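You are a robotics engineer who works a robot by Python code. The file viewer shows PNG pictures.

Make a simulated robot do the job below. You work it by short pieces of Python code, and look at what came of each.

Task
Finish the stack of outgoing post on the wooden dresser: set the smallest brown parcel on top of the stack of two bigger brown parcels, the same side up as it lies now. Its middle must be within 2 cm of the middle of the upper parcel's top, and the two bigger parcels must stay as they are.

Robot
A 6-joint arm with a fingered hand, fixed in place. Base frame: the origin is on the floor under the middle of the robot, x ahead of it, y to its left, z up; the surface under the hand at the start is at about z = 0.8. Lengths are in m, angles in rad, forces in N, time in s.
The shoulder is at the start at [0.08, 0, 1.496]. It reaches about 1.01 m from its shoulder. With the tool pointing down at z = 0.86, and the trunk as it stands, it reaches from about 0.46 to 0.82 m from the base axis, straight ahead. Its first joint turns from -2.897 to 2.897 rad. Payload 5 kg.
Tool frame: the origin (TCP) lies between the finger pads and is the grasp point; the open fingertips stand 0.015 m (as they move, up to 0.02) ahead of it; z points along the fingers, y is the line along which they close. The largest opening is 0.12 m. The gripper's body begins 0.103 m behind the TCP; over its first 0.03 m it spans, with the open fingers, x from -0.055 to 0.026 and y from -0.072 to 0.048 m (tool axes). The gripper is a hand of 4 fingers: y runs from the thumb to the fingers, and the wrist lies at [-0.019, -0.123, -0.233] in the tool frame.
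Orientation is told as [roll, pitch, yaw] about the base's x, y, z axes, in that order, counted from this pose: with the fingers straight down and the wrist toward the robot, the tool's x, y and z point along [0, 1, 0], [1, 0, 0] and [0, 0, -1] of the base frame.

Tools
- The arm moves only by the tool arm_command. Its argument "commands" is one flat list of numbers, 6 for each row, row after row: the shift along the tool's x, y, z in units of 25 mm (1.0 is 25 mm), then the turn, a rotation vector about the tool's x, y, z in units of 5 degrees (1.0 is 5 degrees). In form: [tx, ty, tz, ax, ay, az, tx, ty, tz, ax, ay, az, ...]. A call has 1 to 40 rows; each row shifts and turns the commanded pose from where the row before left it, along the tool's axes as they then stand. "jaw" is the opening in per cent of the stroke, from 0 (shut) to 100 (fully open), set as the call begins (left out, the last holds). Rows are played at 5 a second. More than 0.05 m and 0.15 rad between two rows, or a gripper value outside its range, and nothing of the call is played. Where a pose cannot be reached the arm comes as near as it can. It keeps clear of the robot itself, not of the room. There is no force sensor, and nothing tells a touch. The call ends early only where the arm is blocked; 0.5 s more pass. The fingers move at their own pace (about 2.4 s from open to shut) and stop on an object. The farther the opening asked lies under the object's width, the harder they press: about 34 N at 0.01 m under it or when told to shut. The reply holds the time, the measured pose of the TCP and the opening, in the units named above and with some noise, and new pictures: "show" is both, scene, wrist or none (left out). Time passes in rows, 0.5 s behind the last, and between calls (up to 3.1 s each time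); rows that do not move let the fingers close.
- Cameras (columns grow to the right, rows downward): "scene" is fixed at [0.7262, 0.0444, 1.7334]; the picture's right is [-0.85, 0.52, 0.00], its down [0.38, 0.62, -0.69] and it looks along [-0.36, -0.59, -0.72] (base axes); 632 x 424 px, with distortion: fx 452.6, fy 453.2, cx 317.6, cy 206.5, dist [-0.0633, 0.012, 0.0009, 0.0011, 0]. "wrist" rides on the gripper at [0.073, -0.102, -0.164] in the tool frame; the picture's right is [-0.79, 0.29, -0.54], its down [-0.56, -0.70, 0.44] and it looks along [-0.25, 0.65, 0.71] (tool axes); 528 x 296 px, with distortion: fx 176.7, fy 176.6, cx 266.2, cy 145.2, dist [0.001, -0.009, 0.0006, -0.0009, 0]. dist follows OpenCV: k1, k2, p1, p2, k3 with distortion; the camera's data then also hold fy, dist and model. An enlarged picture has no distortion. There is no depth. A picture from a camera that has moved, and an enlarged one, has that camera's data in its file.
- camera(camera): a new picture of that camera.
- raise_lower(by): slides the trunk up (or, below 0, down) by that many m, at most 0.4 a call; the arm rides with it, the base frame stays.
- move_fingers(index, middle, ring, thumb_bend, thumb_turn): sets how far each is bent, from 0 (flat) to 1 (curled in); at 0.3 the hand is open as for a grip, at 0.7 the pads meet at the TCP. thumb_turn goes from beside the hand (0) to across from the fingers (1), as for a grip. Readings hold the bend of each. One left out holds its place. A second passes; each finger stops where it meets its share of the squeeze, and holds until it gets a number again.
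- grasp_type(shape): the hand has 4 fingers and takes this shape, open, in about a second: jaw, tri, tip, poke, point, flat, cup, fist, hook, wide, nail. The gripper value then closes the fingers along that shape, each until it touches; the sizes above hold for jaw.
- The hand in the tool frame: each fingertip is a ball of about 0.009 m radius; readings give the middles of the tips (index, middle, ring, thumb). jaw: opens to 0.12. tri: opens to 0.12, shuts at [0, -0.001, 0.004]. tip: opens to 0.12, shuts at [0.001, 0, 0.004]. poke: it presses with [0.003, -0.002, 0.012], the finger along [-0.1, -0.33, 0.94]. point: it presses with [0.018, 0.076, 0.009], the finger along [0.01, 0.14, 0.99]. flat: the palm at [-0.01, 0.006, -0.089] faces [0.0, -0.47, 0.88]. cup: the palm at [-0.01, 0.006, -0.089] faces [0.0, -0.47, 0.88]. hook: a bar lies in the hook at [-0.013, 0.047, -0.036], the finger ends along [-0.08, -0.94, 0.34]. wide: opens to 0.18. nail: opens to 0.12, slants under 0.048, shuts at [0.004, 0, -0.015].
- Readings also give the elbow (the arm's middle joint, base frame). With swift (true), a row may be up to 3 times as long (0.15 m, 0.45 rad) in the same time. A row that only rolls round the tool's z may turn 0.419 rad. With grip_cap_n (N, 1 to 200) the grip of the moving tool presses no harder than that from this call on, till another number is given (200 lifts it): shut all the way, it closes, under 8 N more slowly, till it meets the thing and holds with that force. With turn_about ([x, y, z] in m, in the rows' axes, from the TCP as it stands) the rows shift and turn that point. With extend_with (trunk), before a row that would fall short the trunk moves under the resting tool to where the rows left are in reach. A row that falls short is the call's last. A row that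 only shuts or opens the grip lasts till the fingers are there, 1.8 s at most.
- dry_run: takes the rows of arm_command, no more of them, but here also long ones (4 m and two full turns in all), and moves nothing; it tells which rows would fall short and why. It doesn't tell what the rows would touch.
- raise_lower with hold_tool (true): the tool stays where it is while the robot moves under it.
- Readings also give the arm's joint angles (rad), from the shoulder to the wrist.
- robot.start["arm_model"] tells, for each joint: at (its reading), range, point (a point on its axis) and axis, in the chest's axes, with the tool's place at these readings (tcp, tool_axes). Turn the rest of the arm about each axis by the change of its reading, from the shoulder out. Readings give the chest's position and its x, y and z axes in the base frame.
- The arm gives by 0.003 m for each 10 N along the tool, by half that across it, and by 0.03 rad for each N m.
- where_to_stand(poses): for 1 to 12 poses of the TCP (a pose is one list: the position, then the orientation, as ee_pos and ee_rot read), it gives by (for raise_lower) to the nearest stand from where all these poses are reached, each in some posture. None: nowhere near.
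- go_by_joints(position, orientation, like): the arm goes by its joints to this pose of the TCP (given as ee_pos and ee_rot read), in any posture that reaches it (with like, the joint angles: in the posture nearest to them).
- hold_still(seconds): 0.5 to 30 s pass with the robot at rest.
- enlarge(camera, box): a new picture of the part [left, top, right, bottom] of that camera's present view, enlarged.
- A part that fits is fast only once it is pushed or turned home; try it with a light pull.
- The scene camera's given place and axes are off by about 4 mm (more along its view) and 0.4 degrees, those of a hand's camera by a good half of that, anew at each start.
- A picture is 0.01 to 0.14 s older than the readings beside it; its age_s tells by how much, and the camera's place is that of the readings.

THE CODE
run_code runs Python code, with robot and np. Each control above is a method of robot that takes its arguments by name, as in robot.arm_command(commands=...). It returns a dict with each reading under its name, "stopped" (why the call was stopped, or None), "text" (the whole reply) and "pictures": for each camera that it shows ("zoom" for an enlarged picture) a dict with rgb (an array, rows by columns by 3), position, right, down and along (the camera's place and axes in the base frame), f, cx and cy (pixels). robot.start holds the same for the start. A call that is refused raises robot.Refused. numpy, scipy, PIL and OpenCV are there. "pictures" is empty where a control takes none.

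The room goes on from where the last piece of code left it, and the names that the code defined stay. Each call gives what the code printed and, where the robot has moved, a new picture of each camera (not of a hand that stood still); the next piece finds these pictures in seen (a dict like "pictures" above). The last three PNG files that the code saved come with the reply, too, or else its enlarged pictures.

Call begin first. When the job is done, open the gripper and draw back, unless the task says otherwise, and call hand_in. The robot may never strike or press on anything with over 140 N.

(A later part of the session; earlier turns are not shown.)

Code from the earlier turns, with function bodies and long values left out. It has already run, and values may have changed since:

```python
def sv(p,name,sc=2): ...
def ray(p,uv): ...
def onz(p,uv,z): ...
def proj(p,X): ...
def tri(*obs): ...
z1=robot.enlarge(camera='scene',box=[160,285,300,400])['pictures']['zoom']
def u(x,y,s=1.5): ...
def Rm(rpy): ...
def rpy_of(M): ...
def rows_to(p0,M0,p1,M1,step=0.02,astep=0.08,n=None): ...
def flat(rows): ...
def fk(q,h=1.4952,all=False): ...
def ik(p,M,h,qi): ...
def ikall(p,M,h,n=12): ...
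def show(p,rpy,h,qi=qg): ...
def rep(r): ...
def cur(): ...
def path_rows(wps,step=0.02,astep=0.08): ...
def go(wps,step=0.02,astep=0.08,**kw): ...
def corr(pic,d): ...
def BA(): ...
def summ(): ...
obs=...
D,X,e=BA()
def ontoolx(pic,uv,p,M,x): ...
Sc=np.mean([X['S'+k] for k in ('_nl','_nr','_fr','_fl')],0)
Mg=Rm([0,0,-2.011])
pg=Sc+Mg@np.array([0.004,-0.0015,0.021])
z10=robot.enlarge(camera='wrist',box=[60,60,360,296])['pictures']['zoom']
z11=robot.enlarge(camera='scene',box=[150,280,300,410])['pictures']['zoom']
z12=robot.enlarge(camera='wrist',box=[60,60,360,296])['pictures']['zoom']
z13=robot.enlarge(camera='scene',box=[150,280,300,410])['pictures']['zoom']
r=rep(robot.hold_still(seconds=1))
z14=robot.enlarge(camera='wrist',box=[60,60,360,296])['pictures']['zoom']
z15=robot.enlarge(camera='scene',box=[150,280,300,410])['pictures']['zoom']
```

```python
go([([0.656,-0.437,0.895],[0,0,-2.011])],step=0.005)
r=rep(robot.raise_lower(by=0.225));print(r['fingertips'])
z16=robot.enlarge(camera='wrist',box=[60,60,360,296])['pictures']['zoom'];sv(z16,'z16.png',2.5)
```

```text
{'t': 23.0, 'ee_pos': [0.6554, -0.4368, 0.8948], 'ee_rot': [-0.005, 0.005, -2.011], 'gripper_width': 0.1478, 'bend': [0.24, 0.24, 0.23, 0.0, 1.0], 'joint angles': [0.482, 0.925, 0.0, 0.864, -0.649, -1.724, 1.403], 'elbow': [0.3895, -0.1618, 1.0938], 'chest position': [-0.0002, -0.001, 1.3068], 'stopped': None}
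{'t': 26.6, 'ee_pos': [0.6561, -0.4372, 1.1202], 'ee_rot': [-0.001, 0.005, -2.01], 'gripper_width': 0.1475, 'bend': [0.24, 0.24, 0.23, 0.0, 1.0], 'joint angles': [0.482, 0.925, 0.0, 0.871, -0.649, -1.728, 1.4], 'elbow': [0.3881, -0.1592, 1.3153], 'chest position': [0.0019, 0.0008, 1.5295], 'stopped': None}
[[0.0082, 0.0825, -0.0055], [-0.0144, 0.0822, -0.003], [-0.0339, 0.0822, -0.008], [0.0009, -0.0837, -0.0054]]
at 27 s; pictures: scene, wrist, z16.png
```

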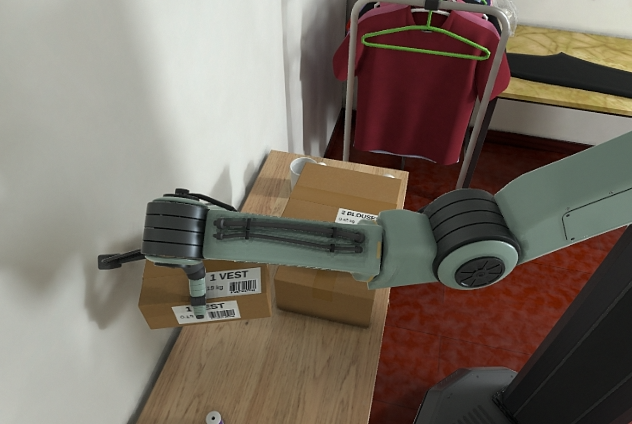

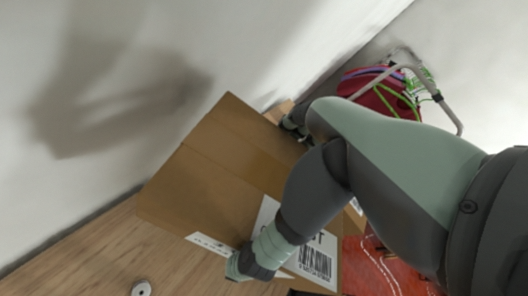

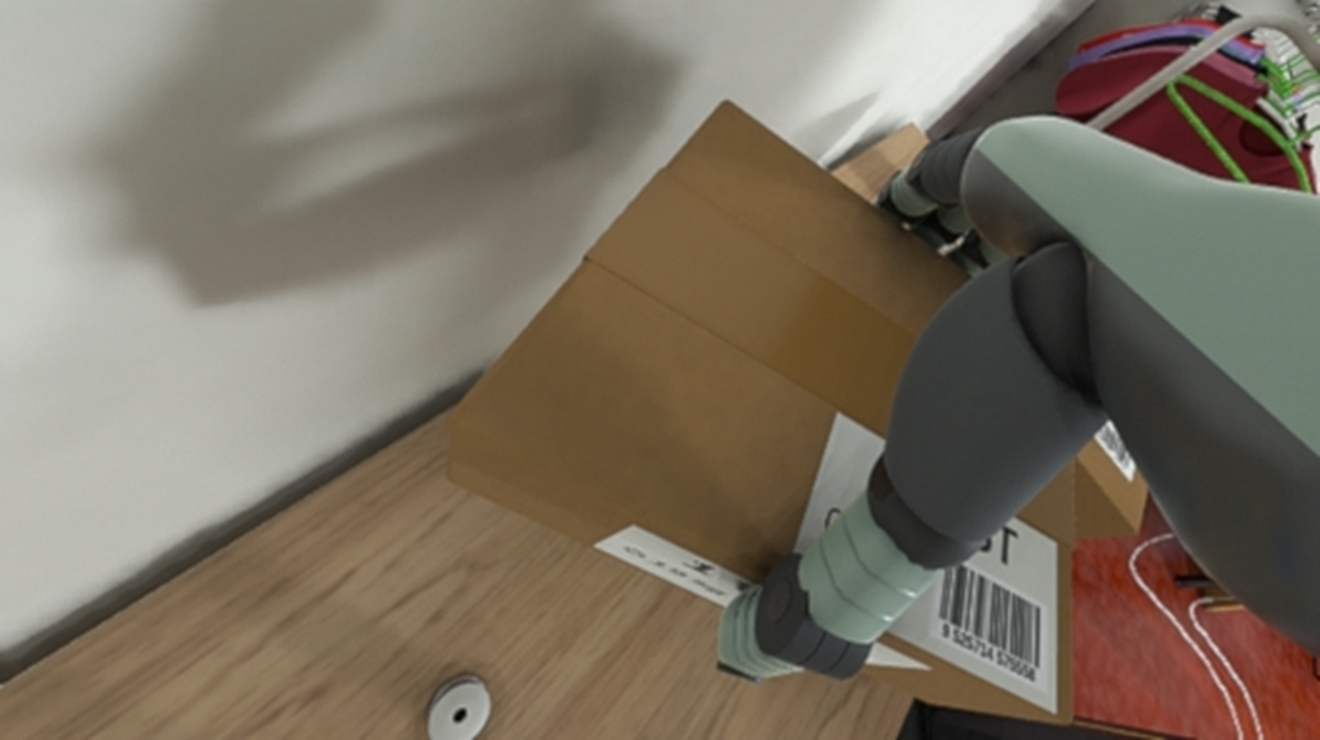

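```python
Uc=np.mean([X['U'+k] for k in ('_nl','_nr','_fr','_fl')],0)
yp=-2.381;Mp=Rm([0,0,yp])
pp=Uc+Mp@np.array([0.003,-0.0005,0]);print(Uc,pp)
for t in np.linspace(0,1,5):
    show(list(np.round(np.array([0.656,-0.437,1.12])*(1-t)+t*np.array([pp[0],pp[1],1.11]),3)),[0,0,-2.011*(1-t)+t*yp],1.5295)
r=go([([pp[0],pp[1],1.11],[0,0,yp])],step=0.012)
if r:
    print(r['fingertips'])
    z17=robot.enlarge(camera='wrist',box=[60,60,360,296])['pictures']['zoom'];sv(z17,'z17.png',2.5)
    z18=robot.enlarge(camera='scene',box=[255,120,425,290])['pictures']['zoom'];sv(z18,'z18.png',2)
```

```text
[ 0.3059 -0.5406  1.0101] [ 0.3084 -0.5424  1.0101]
[np.float64(0.656), np.float64(-0.437), np.float64(1.12)] [ 0.    0.   -2.01] 1.5295 q [ 0.48  0.93  0.    0.87 -0.65 -1.72  1.4 ] err 0.0000 elbow [ 0.39 -0.16  1.32] wrist [ 0.69 -0.32  1.35]
[np.float64(0.569), np.float64(-0.463), np.float64(1.118)] [ 0.   0.  -2.1] 1.5295 q [ 0.58  0.76  0.    1.19 -0.67 -1.85  1.3 ] err 0.0000 elbow [ 0.34 -0.17  1.26] wrist [ 0.61 -0.35  1.35]
[np.float64(0.482), np.float64(-0.49), np.float64(1.115)] [ 0.   0.  -2.2] 1.5295 q [ 0.69  0.64  0.    1.4  -0.69 -1.91  1.22] err 0.0000 elbow [ 0.29 -0.17  1.23] wrist [ 0.54 -0.38  1.35]
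[np.float64(0.395), np.float64(-0.516), np.float64(1.112)] [ 0.    0.   -2.29] 1.5295 q [ 0.82  0.56  0.    1.55 -0.69 -1.93  1.15] err 0.0000 elbow [ 0.25 -0.18  1.2 ] wrist [ 0.46 -0.41  1.34]
[np.float64(0.308), np.float64(-0.542), np.float64(1.11)] [ 0.    0.   -2.38] 1.5295 q [ 0.97  0.5   0.    1.64 -0.69 -1.93  1.09] err 0.0000 elbow [ 0.21 -0.19  1.19] wrist [ 0.38 -0.44  1.34]
{'t': 33.3, 'ee_pos': [0.308, -0.5436, 1.111], 'ee_rot': [-0.005, 0.001, -2.379], 'gripper_width': 0.1459, 'bend': [0.24, 0.25, 0.24, 0.0, 1.0], 'joint angles': [0.974, 0.508, 0.0, 1.635, -0.686, -1.932, 1.082], 'elbow': [0.2091, -0.1925, 1.1942], 'chest position': [0.0014, 0.0006, 1.5295], 'stopped': None}
[[0.0092, 0.0828, -0.0055], [-0.014, 0.082, -0.002], [-0.0352, 0.0817, -0.006], [0.0002, -0.085, -0.0053]]
at 33 s; pictures: scene, wrist, z17.png, z18.png
```

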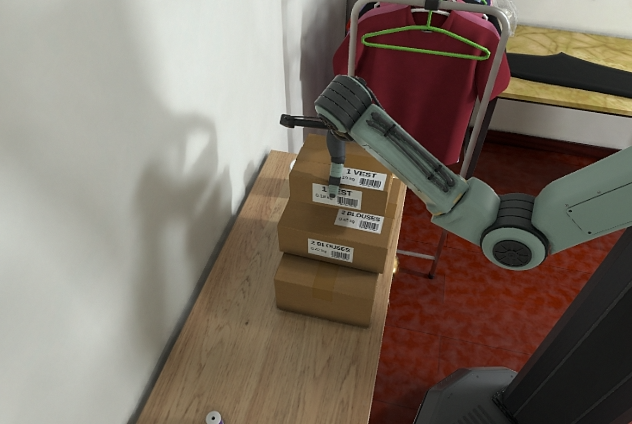

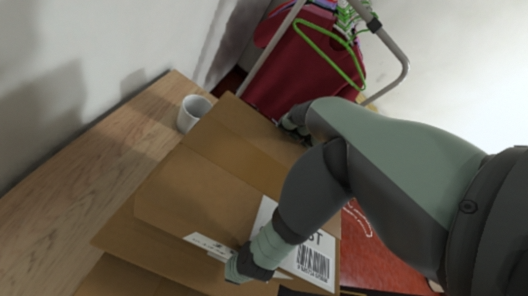

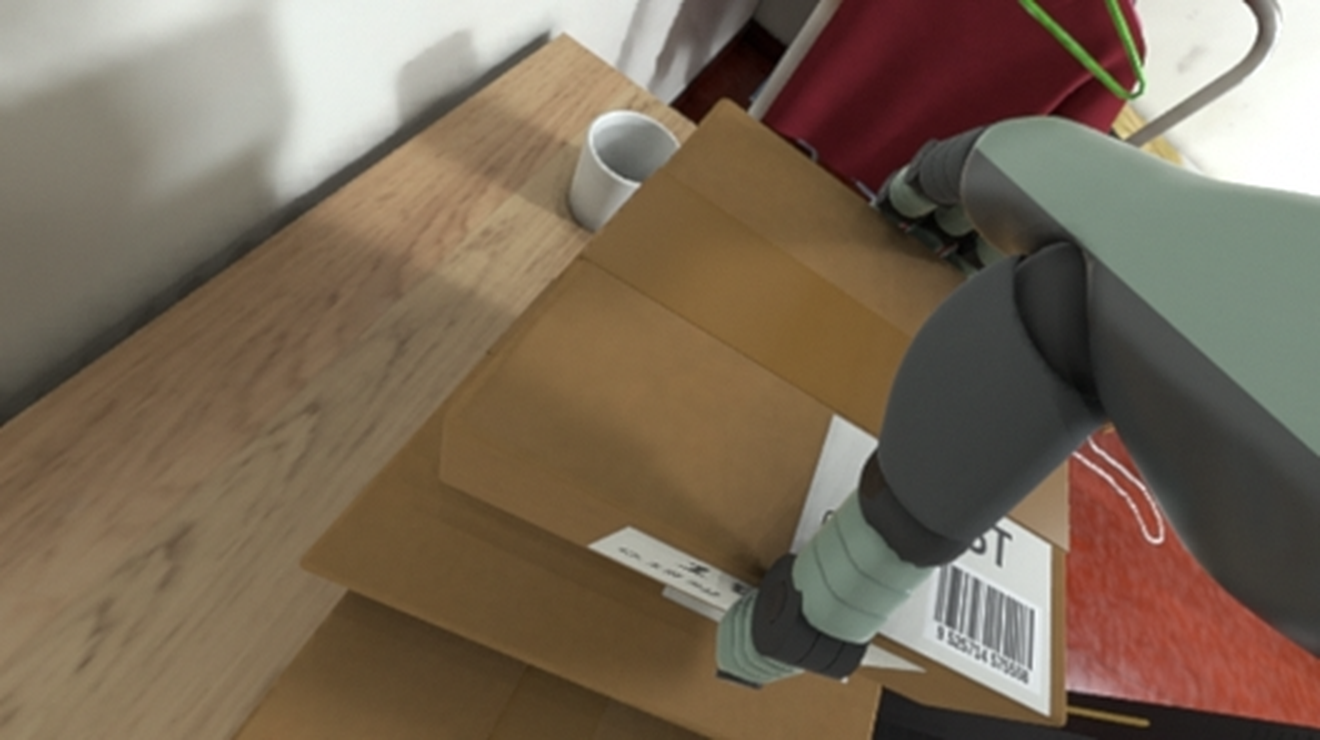

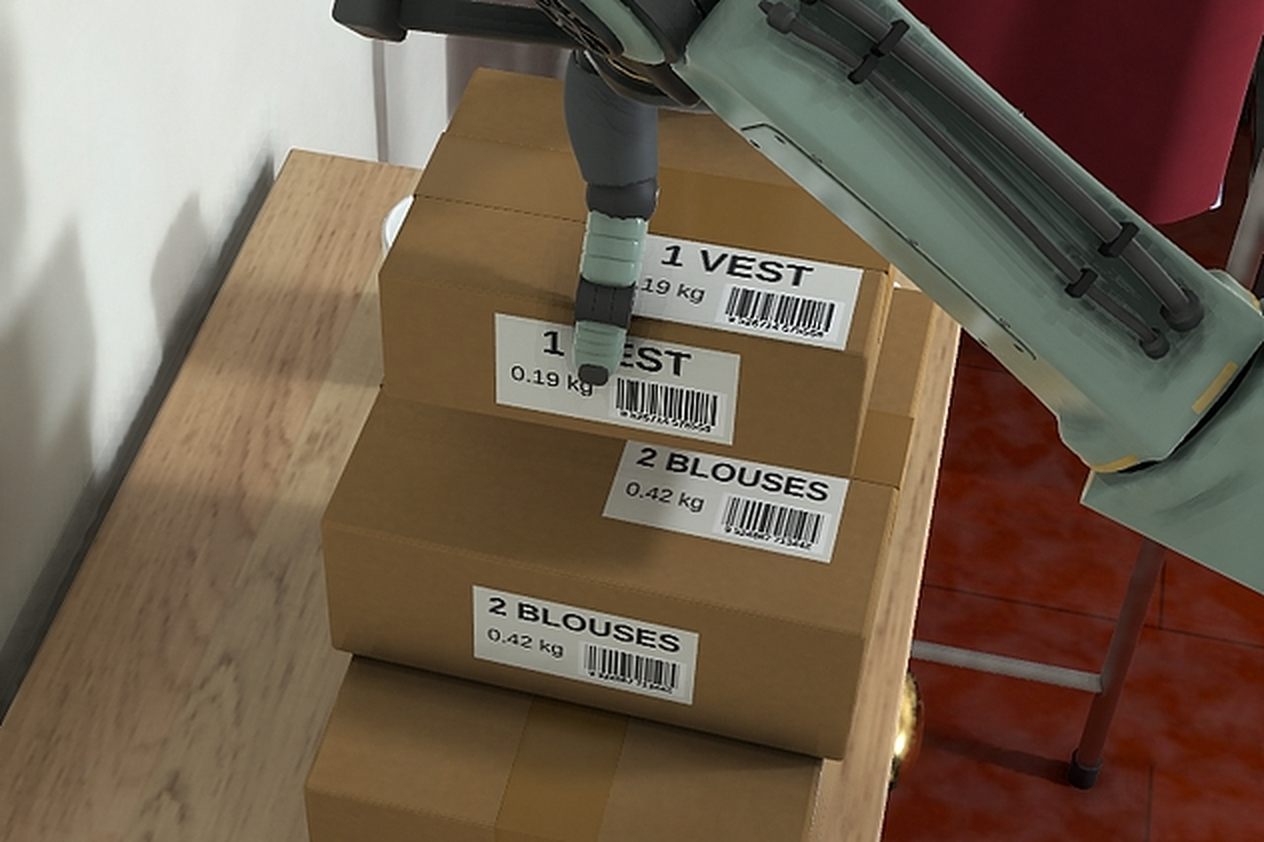

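```python
obs+=[('U_nl',z17,'w',u(301,565,2.5)),('dr_fl',z17,'w',u(563,32,2.5)),
('H_nl',z17,'w',u(441,418,2.5)),('H_nl',z18,'s',u(379,267,2)),
('H_fl',z17,'w',u(723,96,2.5)),('H_fl',z18,'s',u(477,67,2)),
('H_nr',z17,'w',u(1064,727,2.5)),('H_nr',z18,'s',u(867,355,2)),
('Hb_nl',z17,'w',u(440,480,2.5)),('Hb_nl',z18,'s',u(385,394,2)),
('Hlab2',z17,'w',u(1049,716,2.5)),('Hlab2',z18,'s',u(844,350,2)),
('Hlab3',z17,'w',u(1051,546,2.5)),('Hlab3',z18,'s',u(863,268,2)),
('Hside',z17,'w',u(629,527,2.5)),('Hside',z18,'s',u(496,314,2)),
('Hside2',z17,'w',u(587,547,2.5)),('Hside2',z18,'s',u(497,402,2)),]
D,X,e=BA();print(D,e);summ()
for k in X:
    if k[0]=='H' or k[:2]=='Sb': print(k,X[k])
Uc=np.mean([X['U'+k] for k in ('_nl','_nr','_fr','_fl')],0)
Hc=(X['H_fl']+X['H_nr'])/2;print('Hc',Hc,'Uc',Uc,Hc-Uc)
# parcel height from the side face in the scene picture
def vert(pic,top,uv):
    o,v=ray(pic,uv);t=((top-o)[:2]@v[:2])/(v[:2]@v[:2]);return o+t*v
print(X['H_nl']-vert(corr(z18,D['s']),X['H_nl'],u(385,394,2)), X['H_nr']-vert(corr(z18,D['s']),X['H_nr'],u(850,478,2)))
print(X['S_nl']-vert(corr(z1,D['s']),X['S_nl'],u(215,558)))
```

```text
{'s': array([-0.0016, -0.0023,  0.0001,  0.0045,  0.0009, -0.0027]), 'w': array([-0.002 , -0.    , -0.0007,  0.0029, -0.0009, -0.0005])} 0.6866787663662591
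S [ 0.6514 -0.4491  0.869 ] 0.19680699009187969 -2.005371975297692 0.14788845418267973 -2.0115729650236824
U [ 0.3044 -0.5408  1.0086] 0.23631303355903305 -2.3808695094769456 0.21522605072400744 -2.3809129781649014
H_fl [ 0.3145 -0.672   1.1171]
H_nl [ 0.4263 -0.5612  1.1318]
H_nr [ 0.2881 -0.419   1.1311]
Hb_nl [ 0.4264 -0.5588  1.0614]
Hlab2 [ 0.2939 -0.4255  1.1323]
Hlab3 [ 0.2581 -0.4604  1.1313]
Hside [ 0.3921 -0.525   1.1185]
Hside2 [ 0.3931 -0.5235  1.0697]
Sb_nr [ 0.5925 -0.3403  0.8005]
Hc [ 0.3013 -0.5455  1.1241] Uc [ 0.3044 -0.5408  1.0086] [-0.0031 -0.0047  0.1155]
[ 0.0001 -0.0001  0.0726] [ 0.0008 -0.0008  0.0698]
[-0.0002 -0.      0.0664]
at 33 s; pictures: none, as the robot has not moved
```

```python
r=go([([0.3085,-0.543,1.067],[0,0,yp])],step=0.006)
z19=robot.enlarge(camera='wrist',box=[60,60,360,296])['pictures']['zoom'];sv(z19,'z19.png',2.5)
z20=robot.enlarge(camera='scene',box=[255,120,425,290])['pictures']['zoom'];sv(z20,'z20.png',2)
```

```text
{'t': 35.3, 'ee_pos': [0.3065, -0.5436, 1.0671], 'ee_rot': [0.003, -0.005, -2.379], 'gripper_width': 0.146, 'bend': [0.25, 0.25, 0.24, 0.0, 1.0], 'joint angles': [0.969, 0.459, 0.0, 1.576, -0.668, -1.84, 1.162], 'elbow': [0.2029, -0.1781, 1.1814], 'chest position': [0.0015, 0.0008, 1.5295], 'stopped': None}
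at 35 s; pictures: scene, wrist, z19.png, z20.png
```

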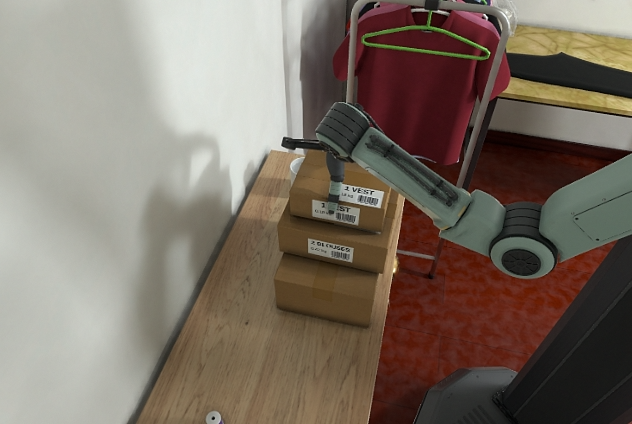

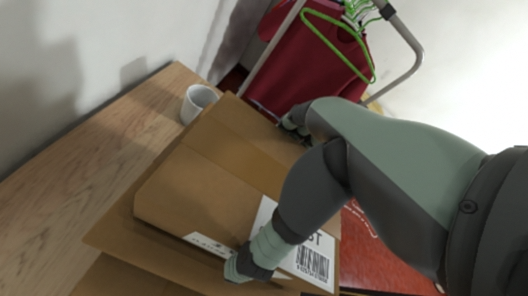

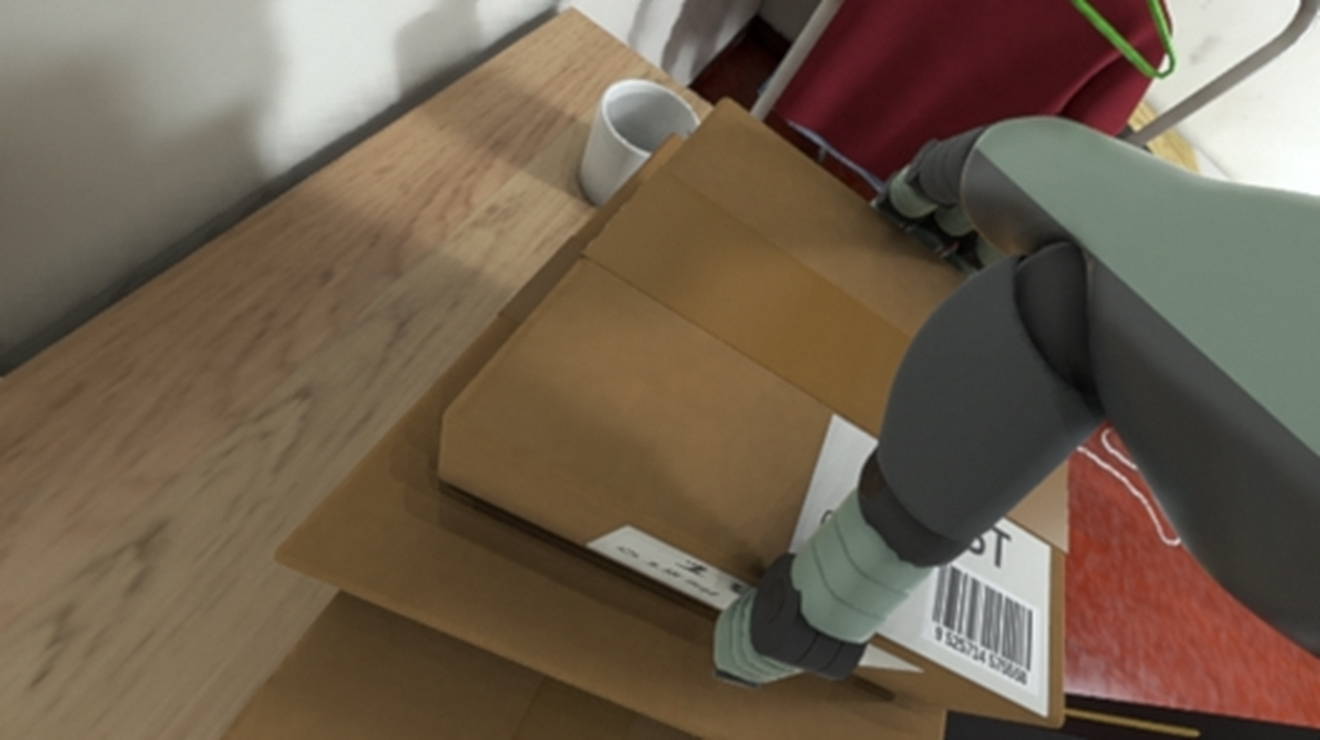

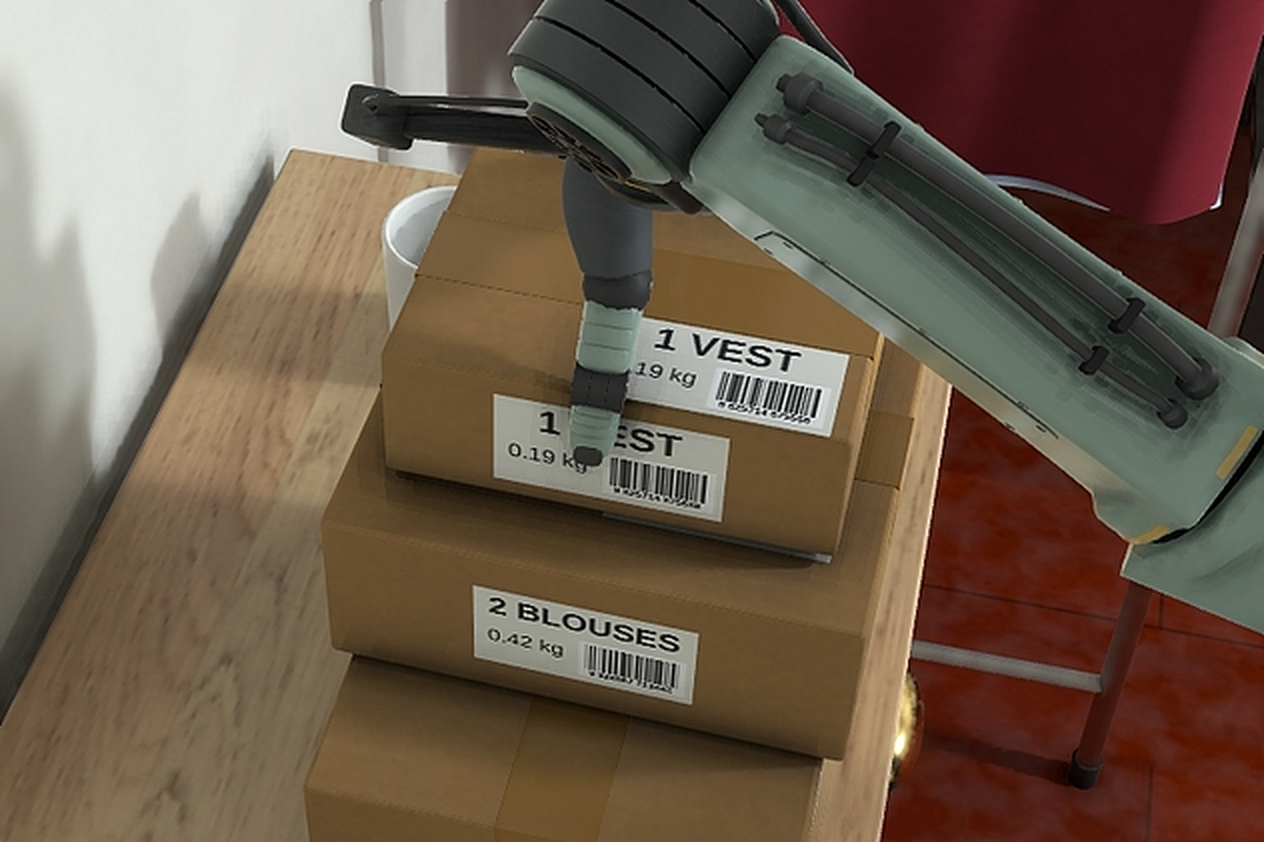

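```python
r=go([([0.3082,-0.5425,1.0578],[0,0,yp])],step=0.002);print(r['fingertips'])
z21=robot.enlarge(camera='wrist',box=[60,60,360,296])['pictures']['zoom'];sv(z21,'z21.png',2.5)
z22=robot.enlarge(camera='scene',box=[255,120,425,290])['pictures']['zoom'];sv(z22,'z22.png',2)
```

```text
{'t': 36.5, 'ee_pos': [0.3106, -0.5416, 1.0635], 'ee_rot': [0.004, -0.015, -2.387], 'gripper_width': 0.1464, 'bend': [0.25, 0.25, 0.24, 0.0, 1.0], 'joint angles': [0.96, 0.457, 0.0, 1.557, -0.679, -1.831, 1.183], 'elbow': [0.201, -0.1736, 1.1822], 'chest position': [-0.0003, 0.0014, 1.5291], 'stopped': None}
[[0.0078, 0.0815, -0.0051], [-0.0138, 0.081, -0.0015], [-0.0352, 0.0817, -0.006], [0.0013, -0.0847, -0.0055]]
at 37 s; pictures: scene, wrist, z21.png, z22.png
```

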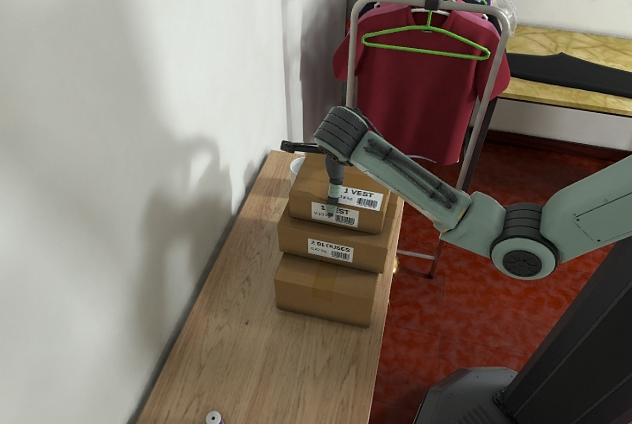

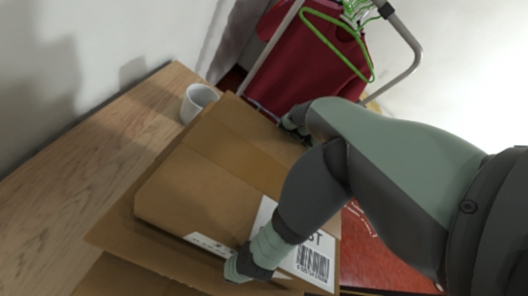

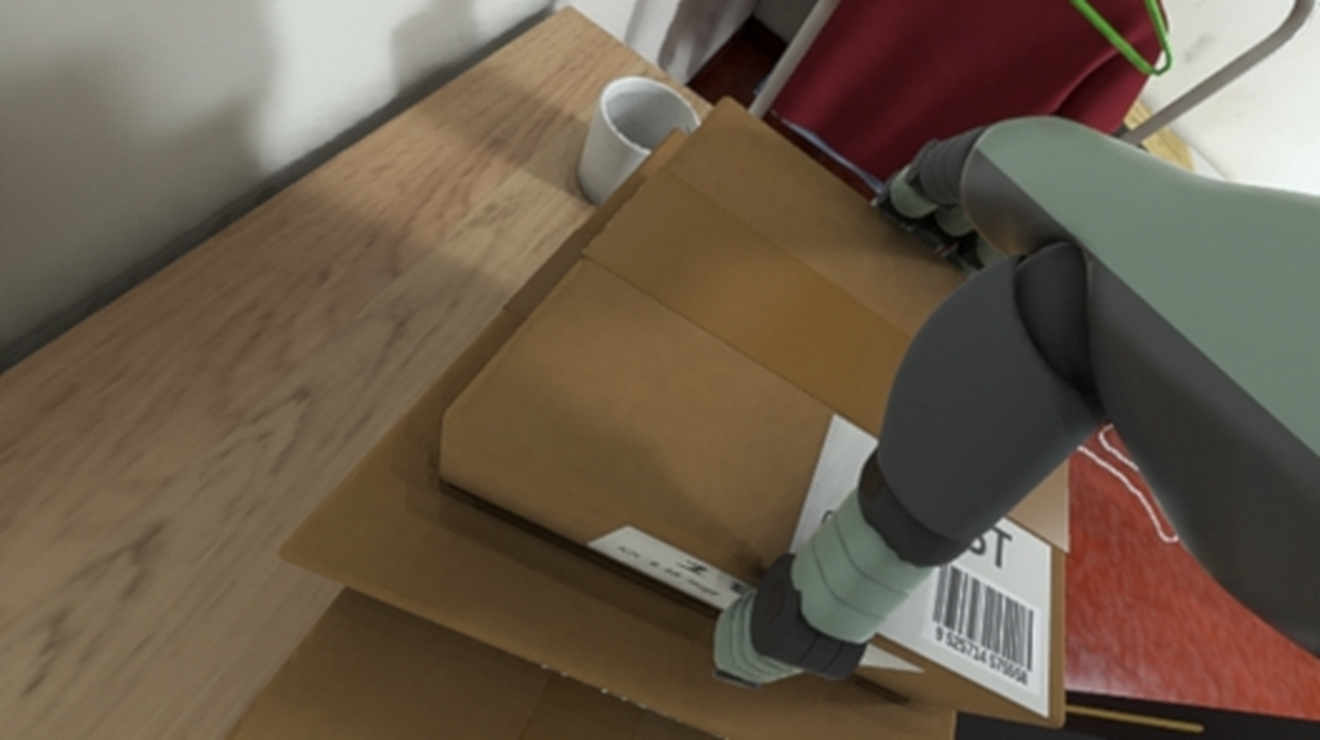

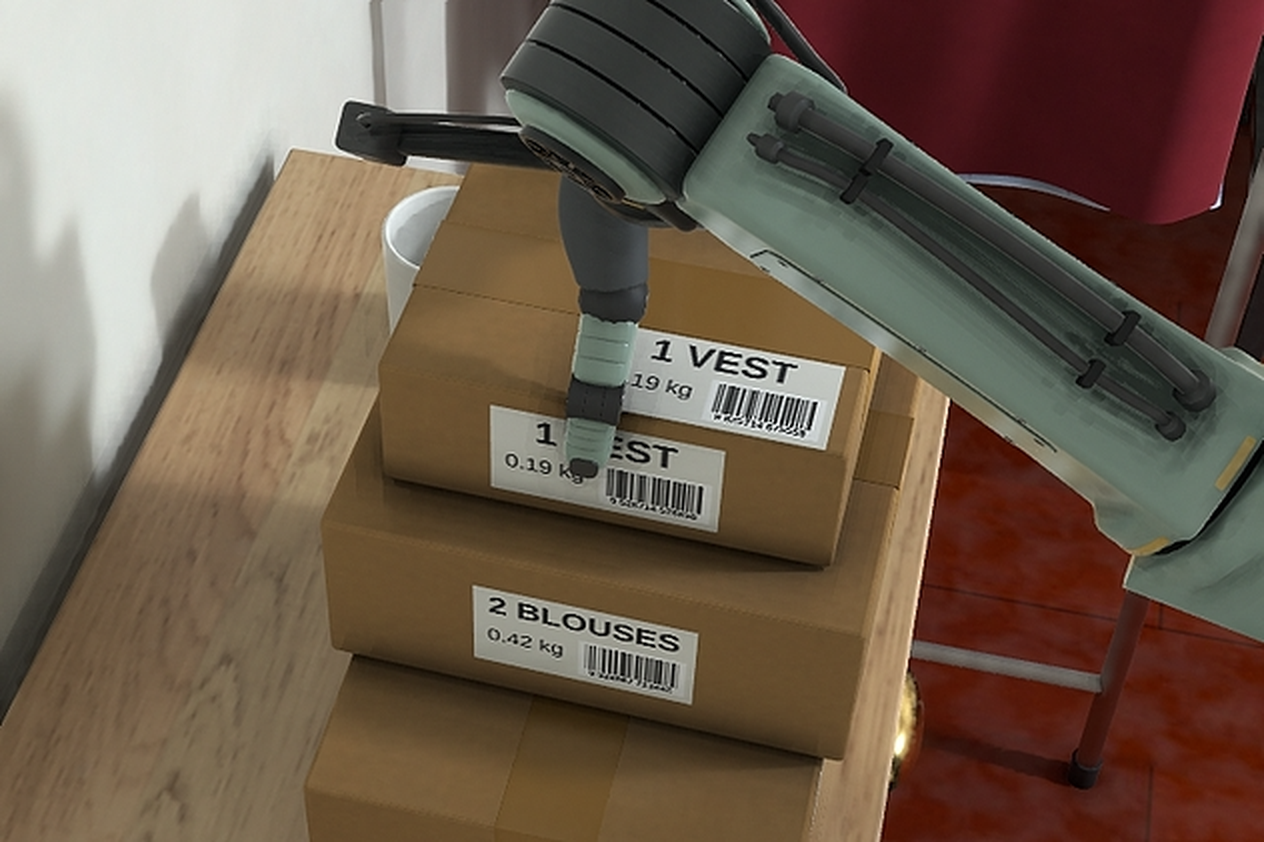

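```python
rep(robot.arm_command(commands=[0,0,-0.08,0,0,0]*2))
r=rep(robot.arm_command(commands=[0]*6*7,jaw=100));print(r['fingertips'])
z23=robot.enlarge(camera='wrist',box=[60,60,360,296])['pictures']['zoom'];sv(z23,'z23.png',2.5)
z24=robot.enlarge(camera='scene',box=[255,120,425,290])['pictures']['zoom'];sv(z24,'z24.png',2)
```

```text
{'t': 37.3, 'ee_pos': [0.3094, -0.5412, 1.063], 'ee_rot': [0.004, -0.007, -2.387], 'gripper_width': 0.1467, 'bend': [0.25, 0.25, 0.24, 0.0, 1.0], 'joint angles': [0.962, 0.459, 0.0, 1.562, -0.672, -1.836, 1.18], 'elbow': [0.201, -0.1736, 1.1822], 'chest position': [0.0003, -0.0006, 1.5294], 'stopped': None}
{'t': 40.0, 'ee_pos': [0.3103, -0.5401, 1.0611], 'ee_rot': [0.001, 0.004, -2.387], 'gripper_width': 0.18, 'bend': [0.14, 0.16, 0.12, 0.0, 1.0], 'joint angles': [0.967, 0.459, 0.0, 1.562, -0.661, -1.84, 1.18], 'elbow': [0.2028, -0.1777, 1.1824], 'chest position': [0.0005, -0.0009, 1.5295], 'stopped': None}
[[0.0082, 0.099, -0.0198], [-0.0145, 0.0995, -0.0183], [-0.0346, 0.1, -0.023], [-0.0001, -0.1014, -0.0192]]
at 40 s; pictures: scene, wrist, z23.png, z24.png
```

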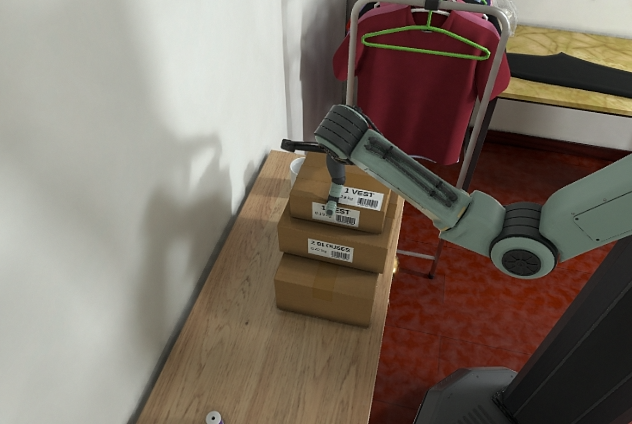

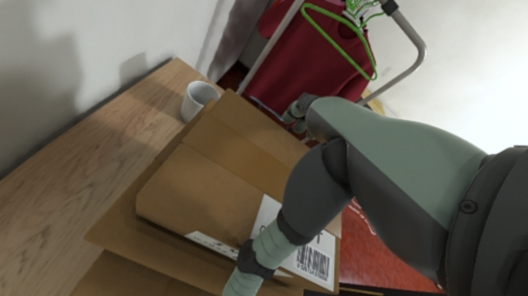

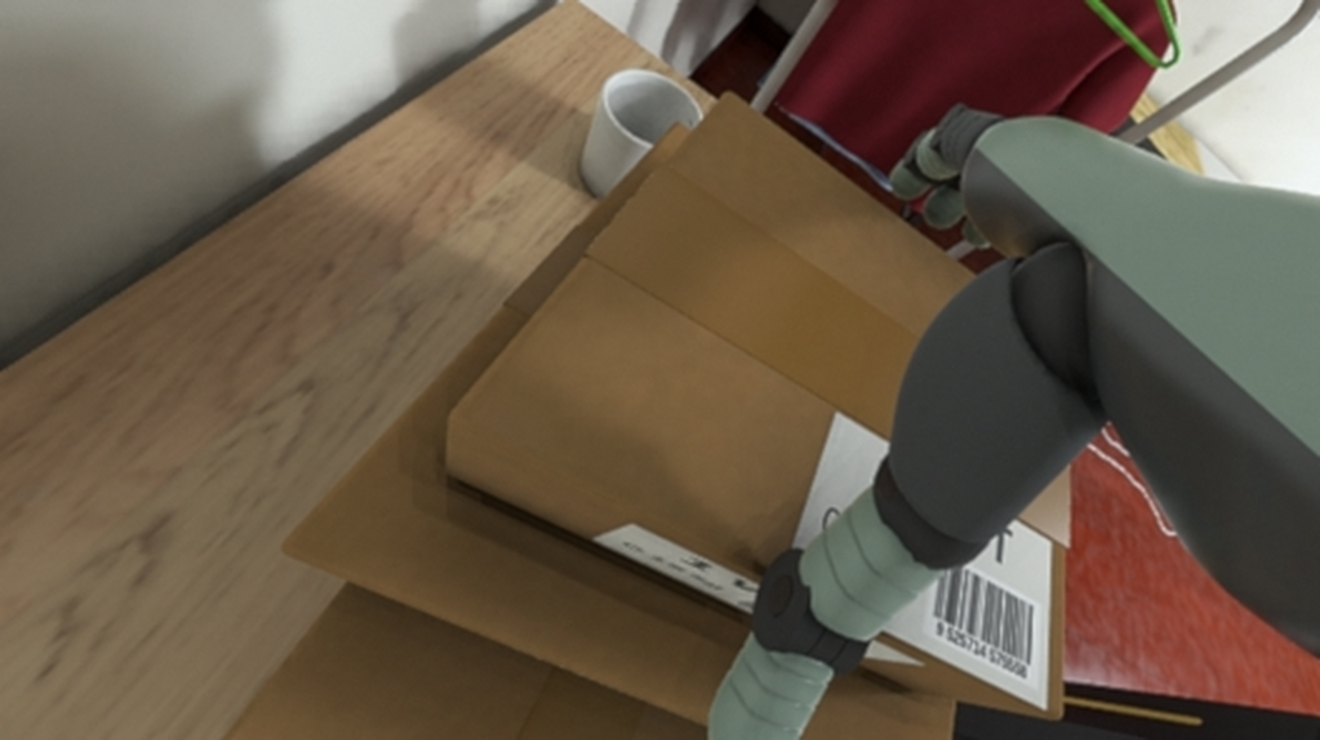

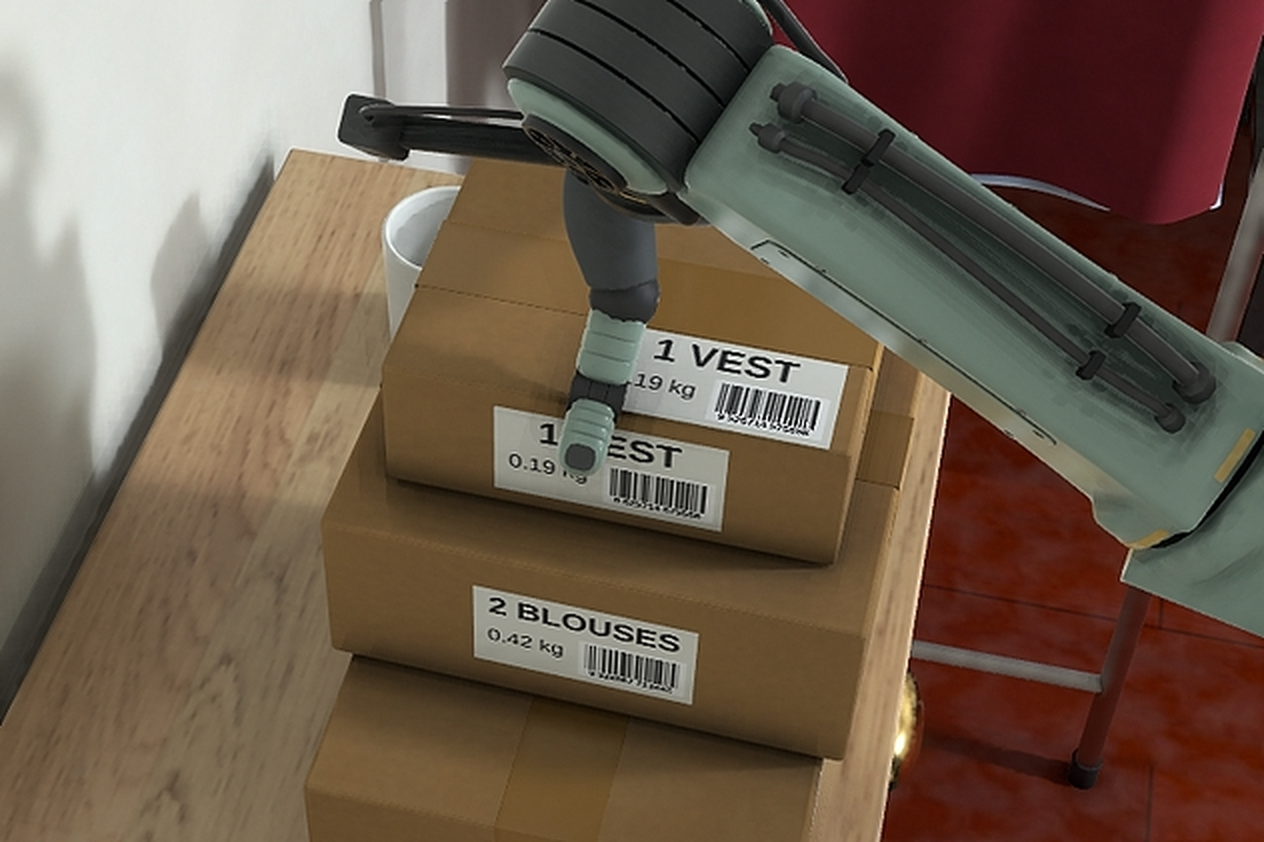

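```python
r=go([([0.310,-0.540,1.125],[0,0,yp])],step=0.006)
if r: r=go([([0.305,-0.55,1.18],[0,0,-1.7]),([0.29,-0.58,1.23],[0,0,-1.0])])
if r:
    z25=robot.enlarge(camera='wrist',box=[60,110,310,296])['pictures']['zoom'];sv(z25,'z25.png',2.5)
    r=go([([0.1835,-0.6907,1.28],[0,0,0])])
    z26=robot.enlarge(camera='wrist',box=[70,60,270,240])['pictures']['zoom'];sv(z26,'z26.png',2.5)
    z27=robot.enlarge(camera='scene',box=[255,145,425,335])['pictures']['zoom'];sv(z27,'z27.png',1.5)
```

```text
{'t': 42.6, 'ee_pos': [0.3099, -0.5407, 1.1247], 'ee_rot': [0.003, 0.004, -2.379], 'gripper_width': 0.18, 'bend': [0.14, 0.16, 0.12, 0.0, 1.0], 'joint angles': [0.969, 0.518, 0.0, 1.662, -0.693, -1.958, 1.066], 'elbow': [0.2131, -0.1923, 1.1959], 'chest position': [0.0004, -0.0008, 1.5295], 'stopped': None}
{'t': 46.5, 'ee_pos': [0.29, -0.5795, 1.2316], 'ee_rot': [-0.005, -0.003, -0.999], 'gripper_width': 0.18, 'bend': [0.14, 0.16, 0.12, 0.0, 1.0], 'joint angles': [1.312, 0.609, 0.0, 1.874, 0.19, -1.855, -0.201], 'elbow': [0.149, -0.2556, 1.2188], 'chest position': [0.0001, -0.0011, 1.5295], 'stopped': None}
{'t': 49.6, 'ee_pos': [0.1866, -0.6913, 1.2769], 'ee_rot': [0.005, -0.004, -0.005], 'gripper_width': 0.18, 'bend': [0.14, 0.16, 0.12, 0.0, 1.0], 'joint angles': [1.595, 1.148, 0.0, 0.876, 0.705, -1.941, -1.299], 'elbow': [0.0721, -0.3884, 1.3978], 'chest position': [0.0007, 0.0004, 1.53], 'stopped': None}
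at 50 s; pictures: scene, wrist, z25.png, z26.png, z27.png
```

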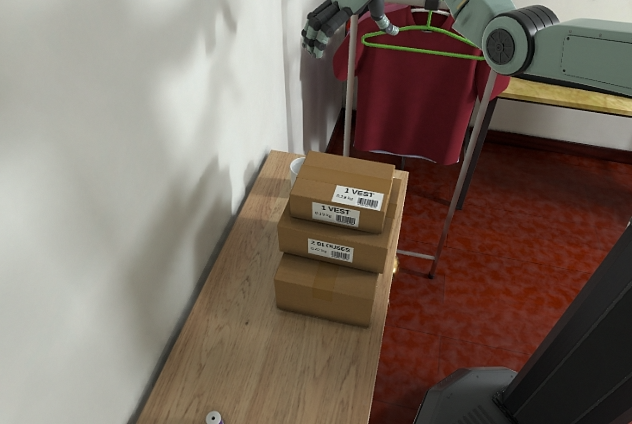

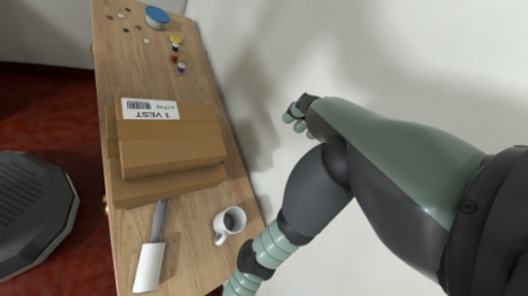

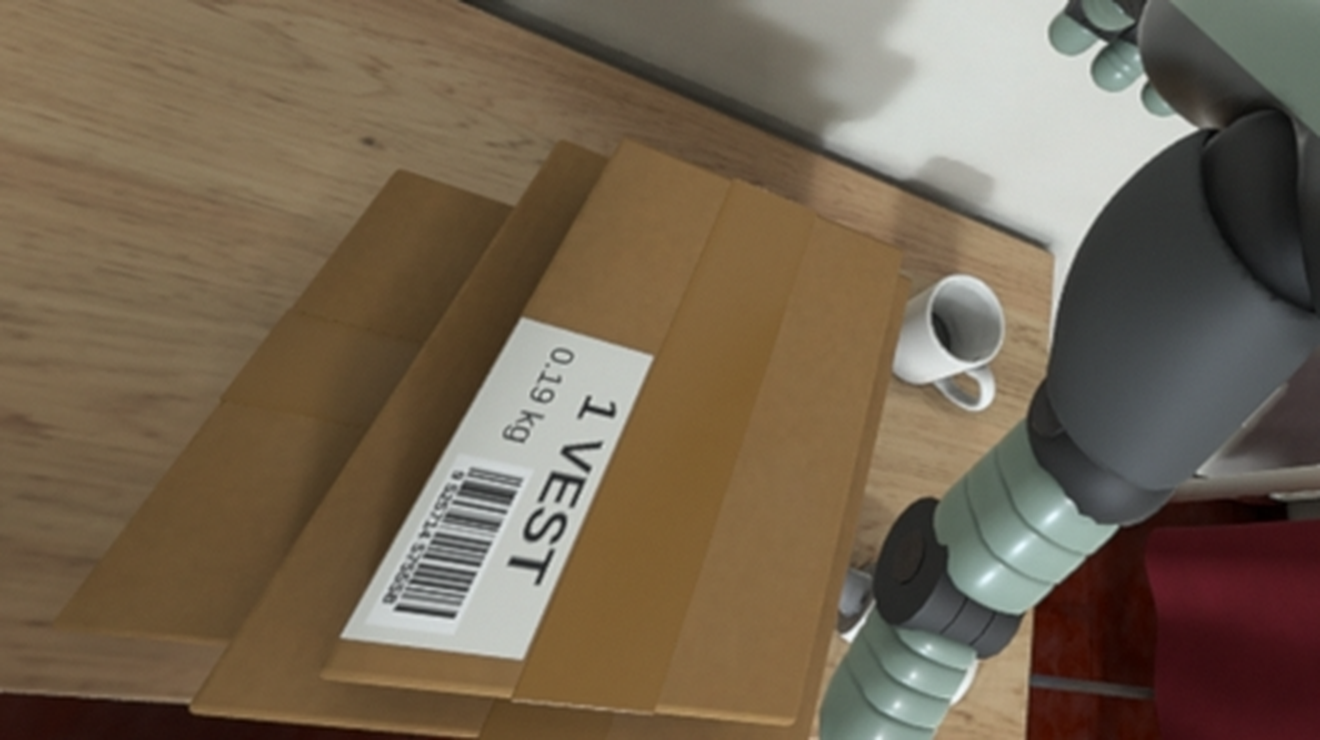

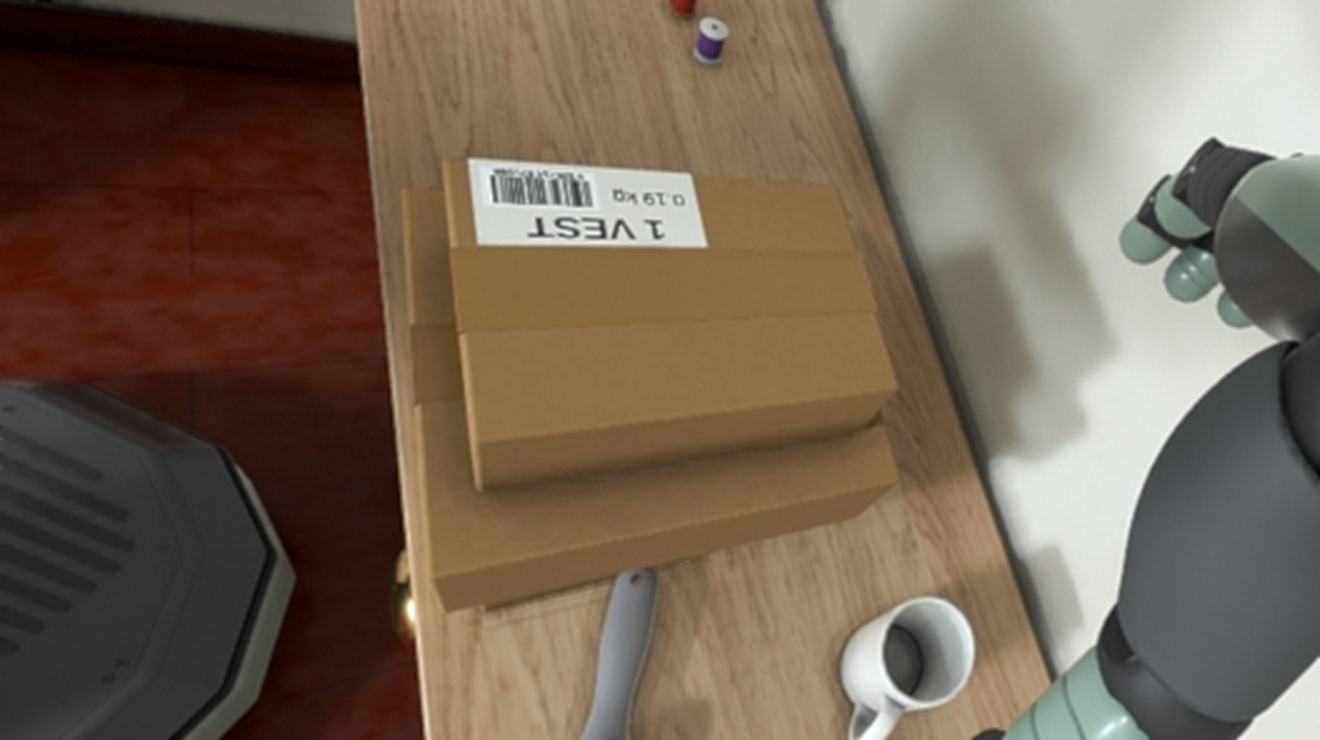

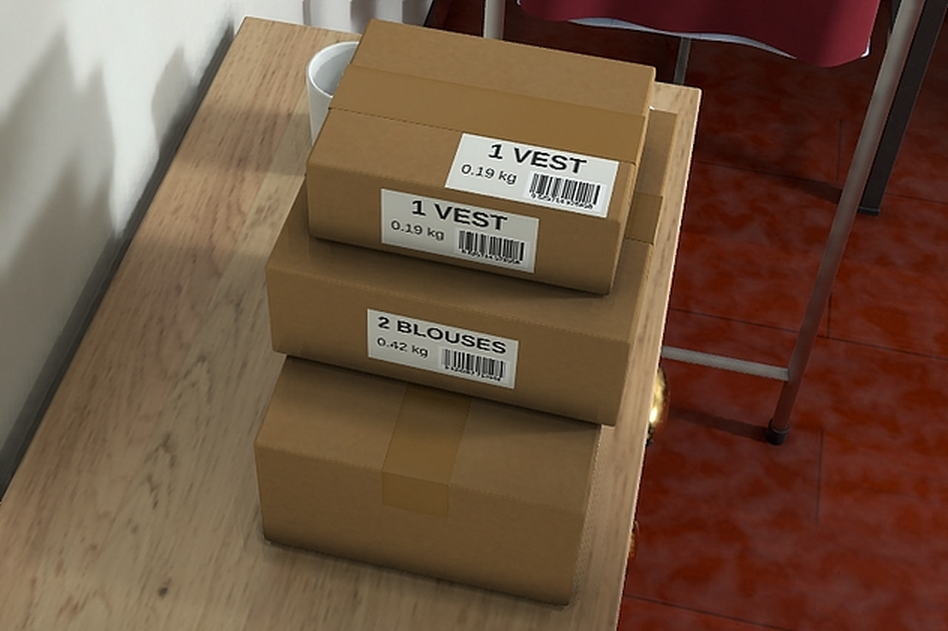

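```python
obs+=[('F_nl',z27,'s',u(306,164)),('F_nl',z26,'w',u(836,186,2.5)),('F_nl',z25,'w',u(626,139,2.5)),
('F_nr',z27,'s',u(624,222)),('F_nr',z26,'w',u(444,159,2.5)),('F_nr',z25,'w',u(321,678,2.5)),
('F_fr',z27,'s',u(655,66)),('F_fr',z26,'w',u(475,443,2.5)),('F_fr',z25,'w',u(795,725,2.5)),
('F_fl',z27,'s',u(370,18)),('F_fl',z26,'w',u(897,390,2.5)),('F_fl',z25,'w',u(902,252,2.5)),
('U_nl',z25,'w',u(560,140,2.5)),('U_nr',z25,'w',u(189,712,2.5)),('U_nr',z26,'w',u(403,189,2.5)),('U_fr',z26,'w',u(435,578,2.5)),('U_fl',z26,'w',u(899,480,2.5))]
D,X,e=BA();print(e)
Fc=np.mean([X['F'+k] for k in ('_nl','_nr','_fr','_fl')],0);Uc=np.mean([X['U'+k] for k in ('_nl','_nr','_fr','_fl')],0)
for k in ('_nl','_nr','_fr','_fl'): print(X['F'+k],X['U'+k])
print(Fc,Uc,'offset',np.linalg.norm((Fc-Uc)[:2]))
```

```text
0.6892763836040391
[ 0.4276 -0.5582  1.0775] [ 0.4638 -0.5519  1.0089]
[ 0.2901 -0.4157  1.0792] [ 0.3014 -0.3793  1.0101]
[ 0.1843 -0.5178  1.0792] [ 0.1449 -0.5294  1.0088]
[ 0.3208 -0.66    1.0778] [ 0.3075 -0.7001  1.0081]
[ 0.3057 -0.5379  1.0784] [ 0.3044 -0.5402  1.009 ] offset 0.0025910830349856226
at 50 s; pictures: none, as the robot has not moved
```

Request:
hand_in()

```text
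Handed in.
```

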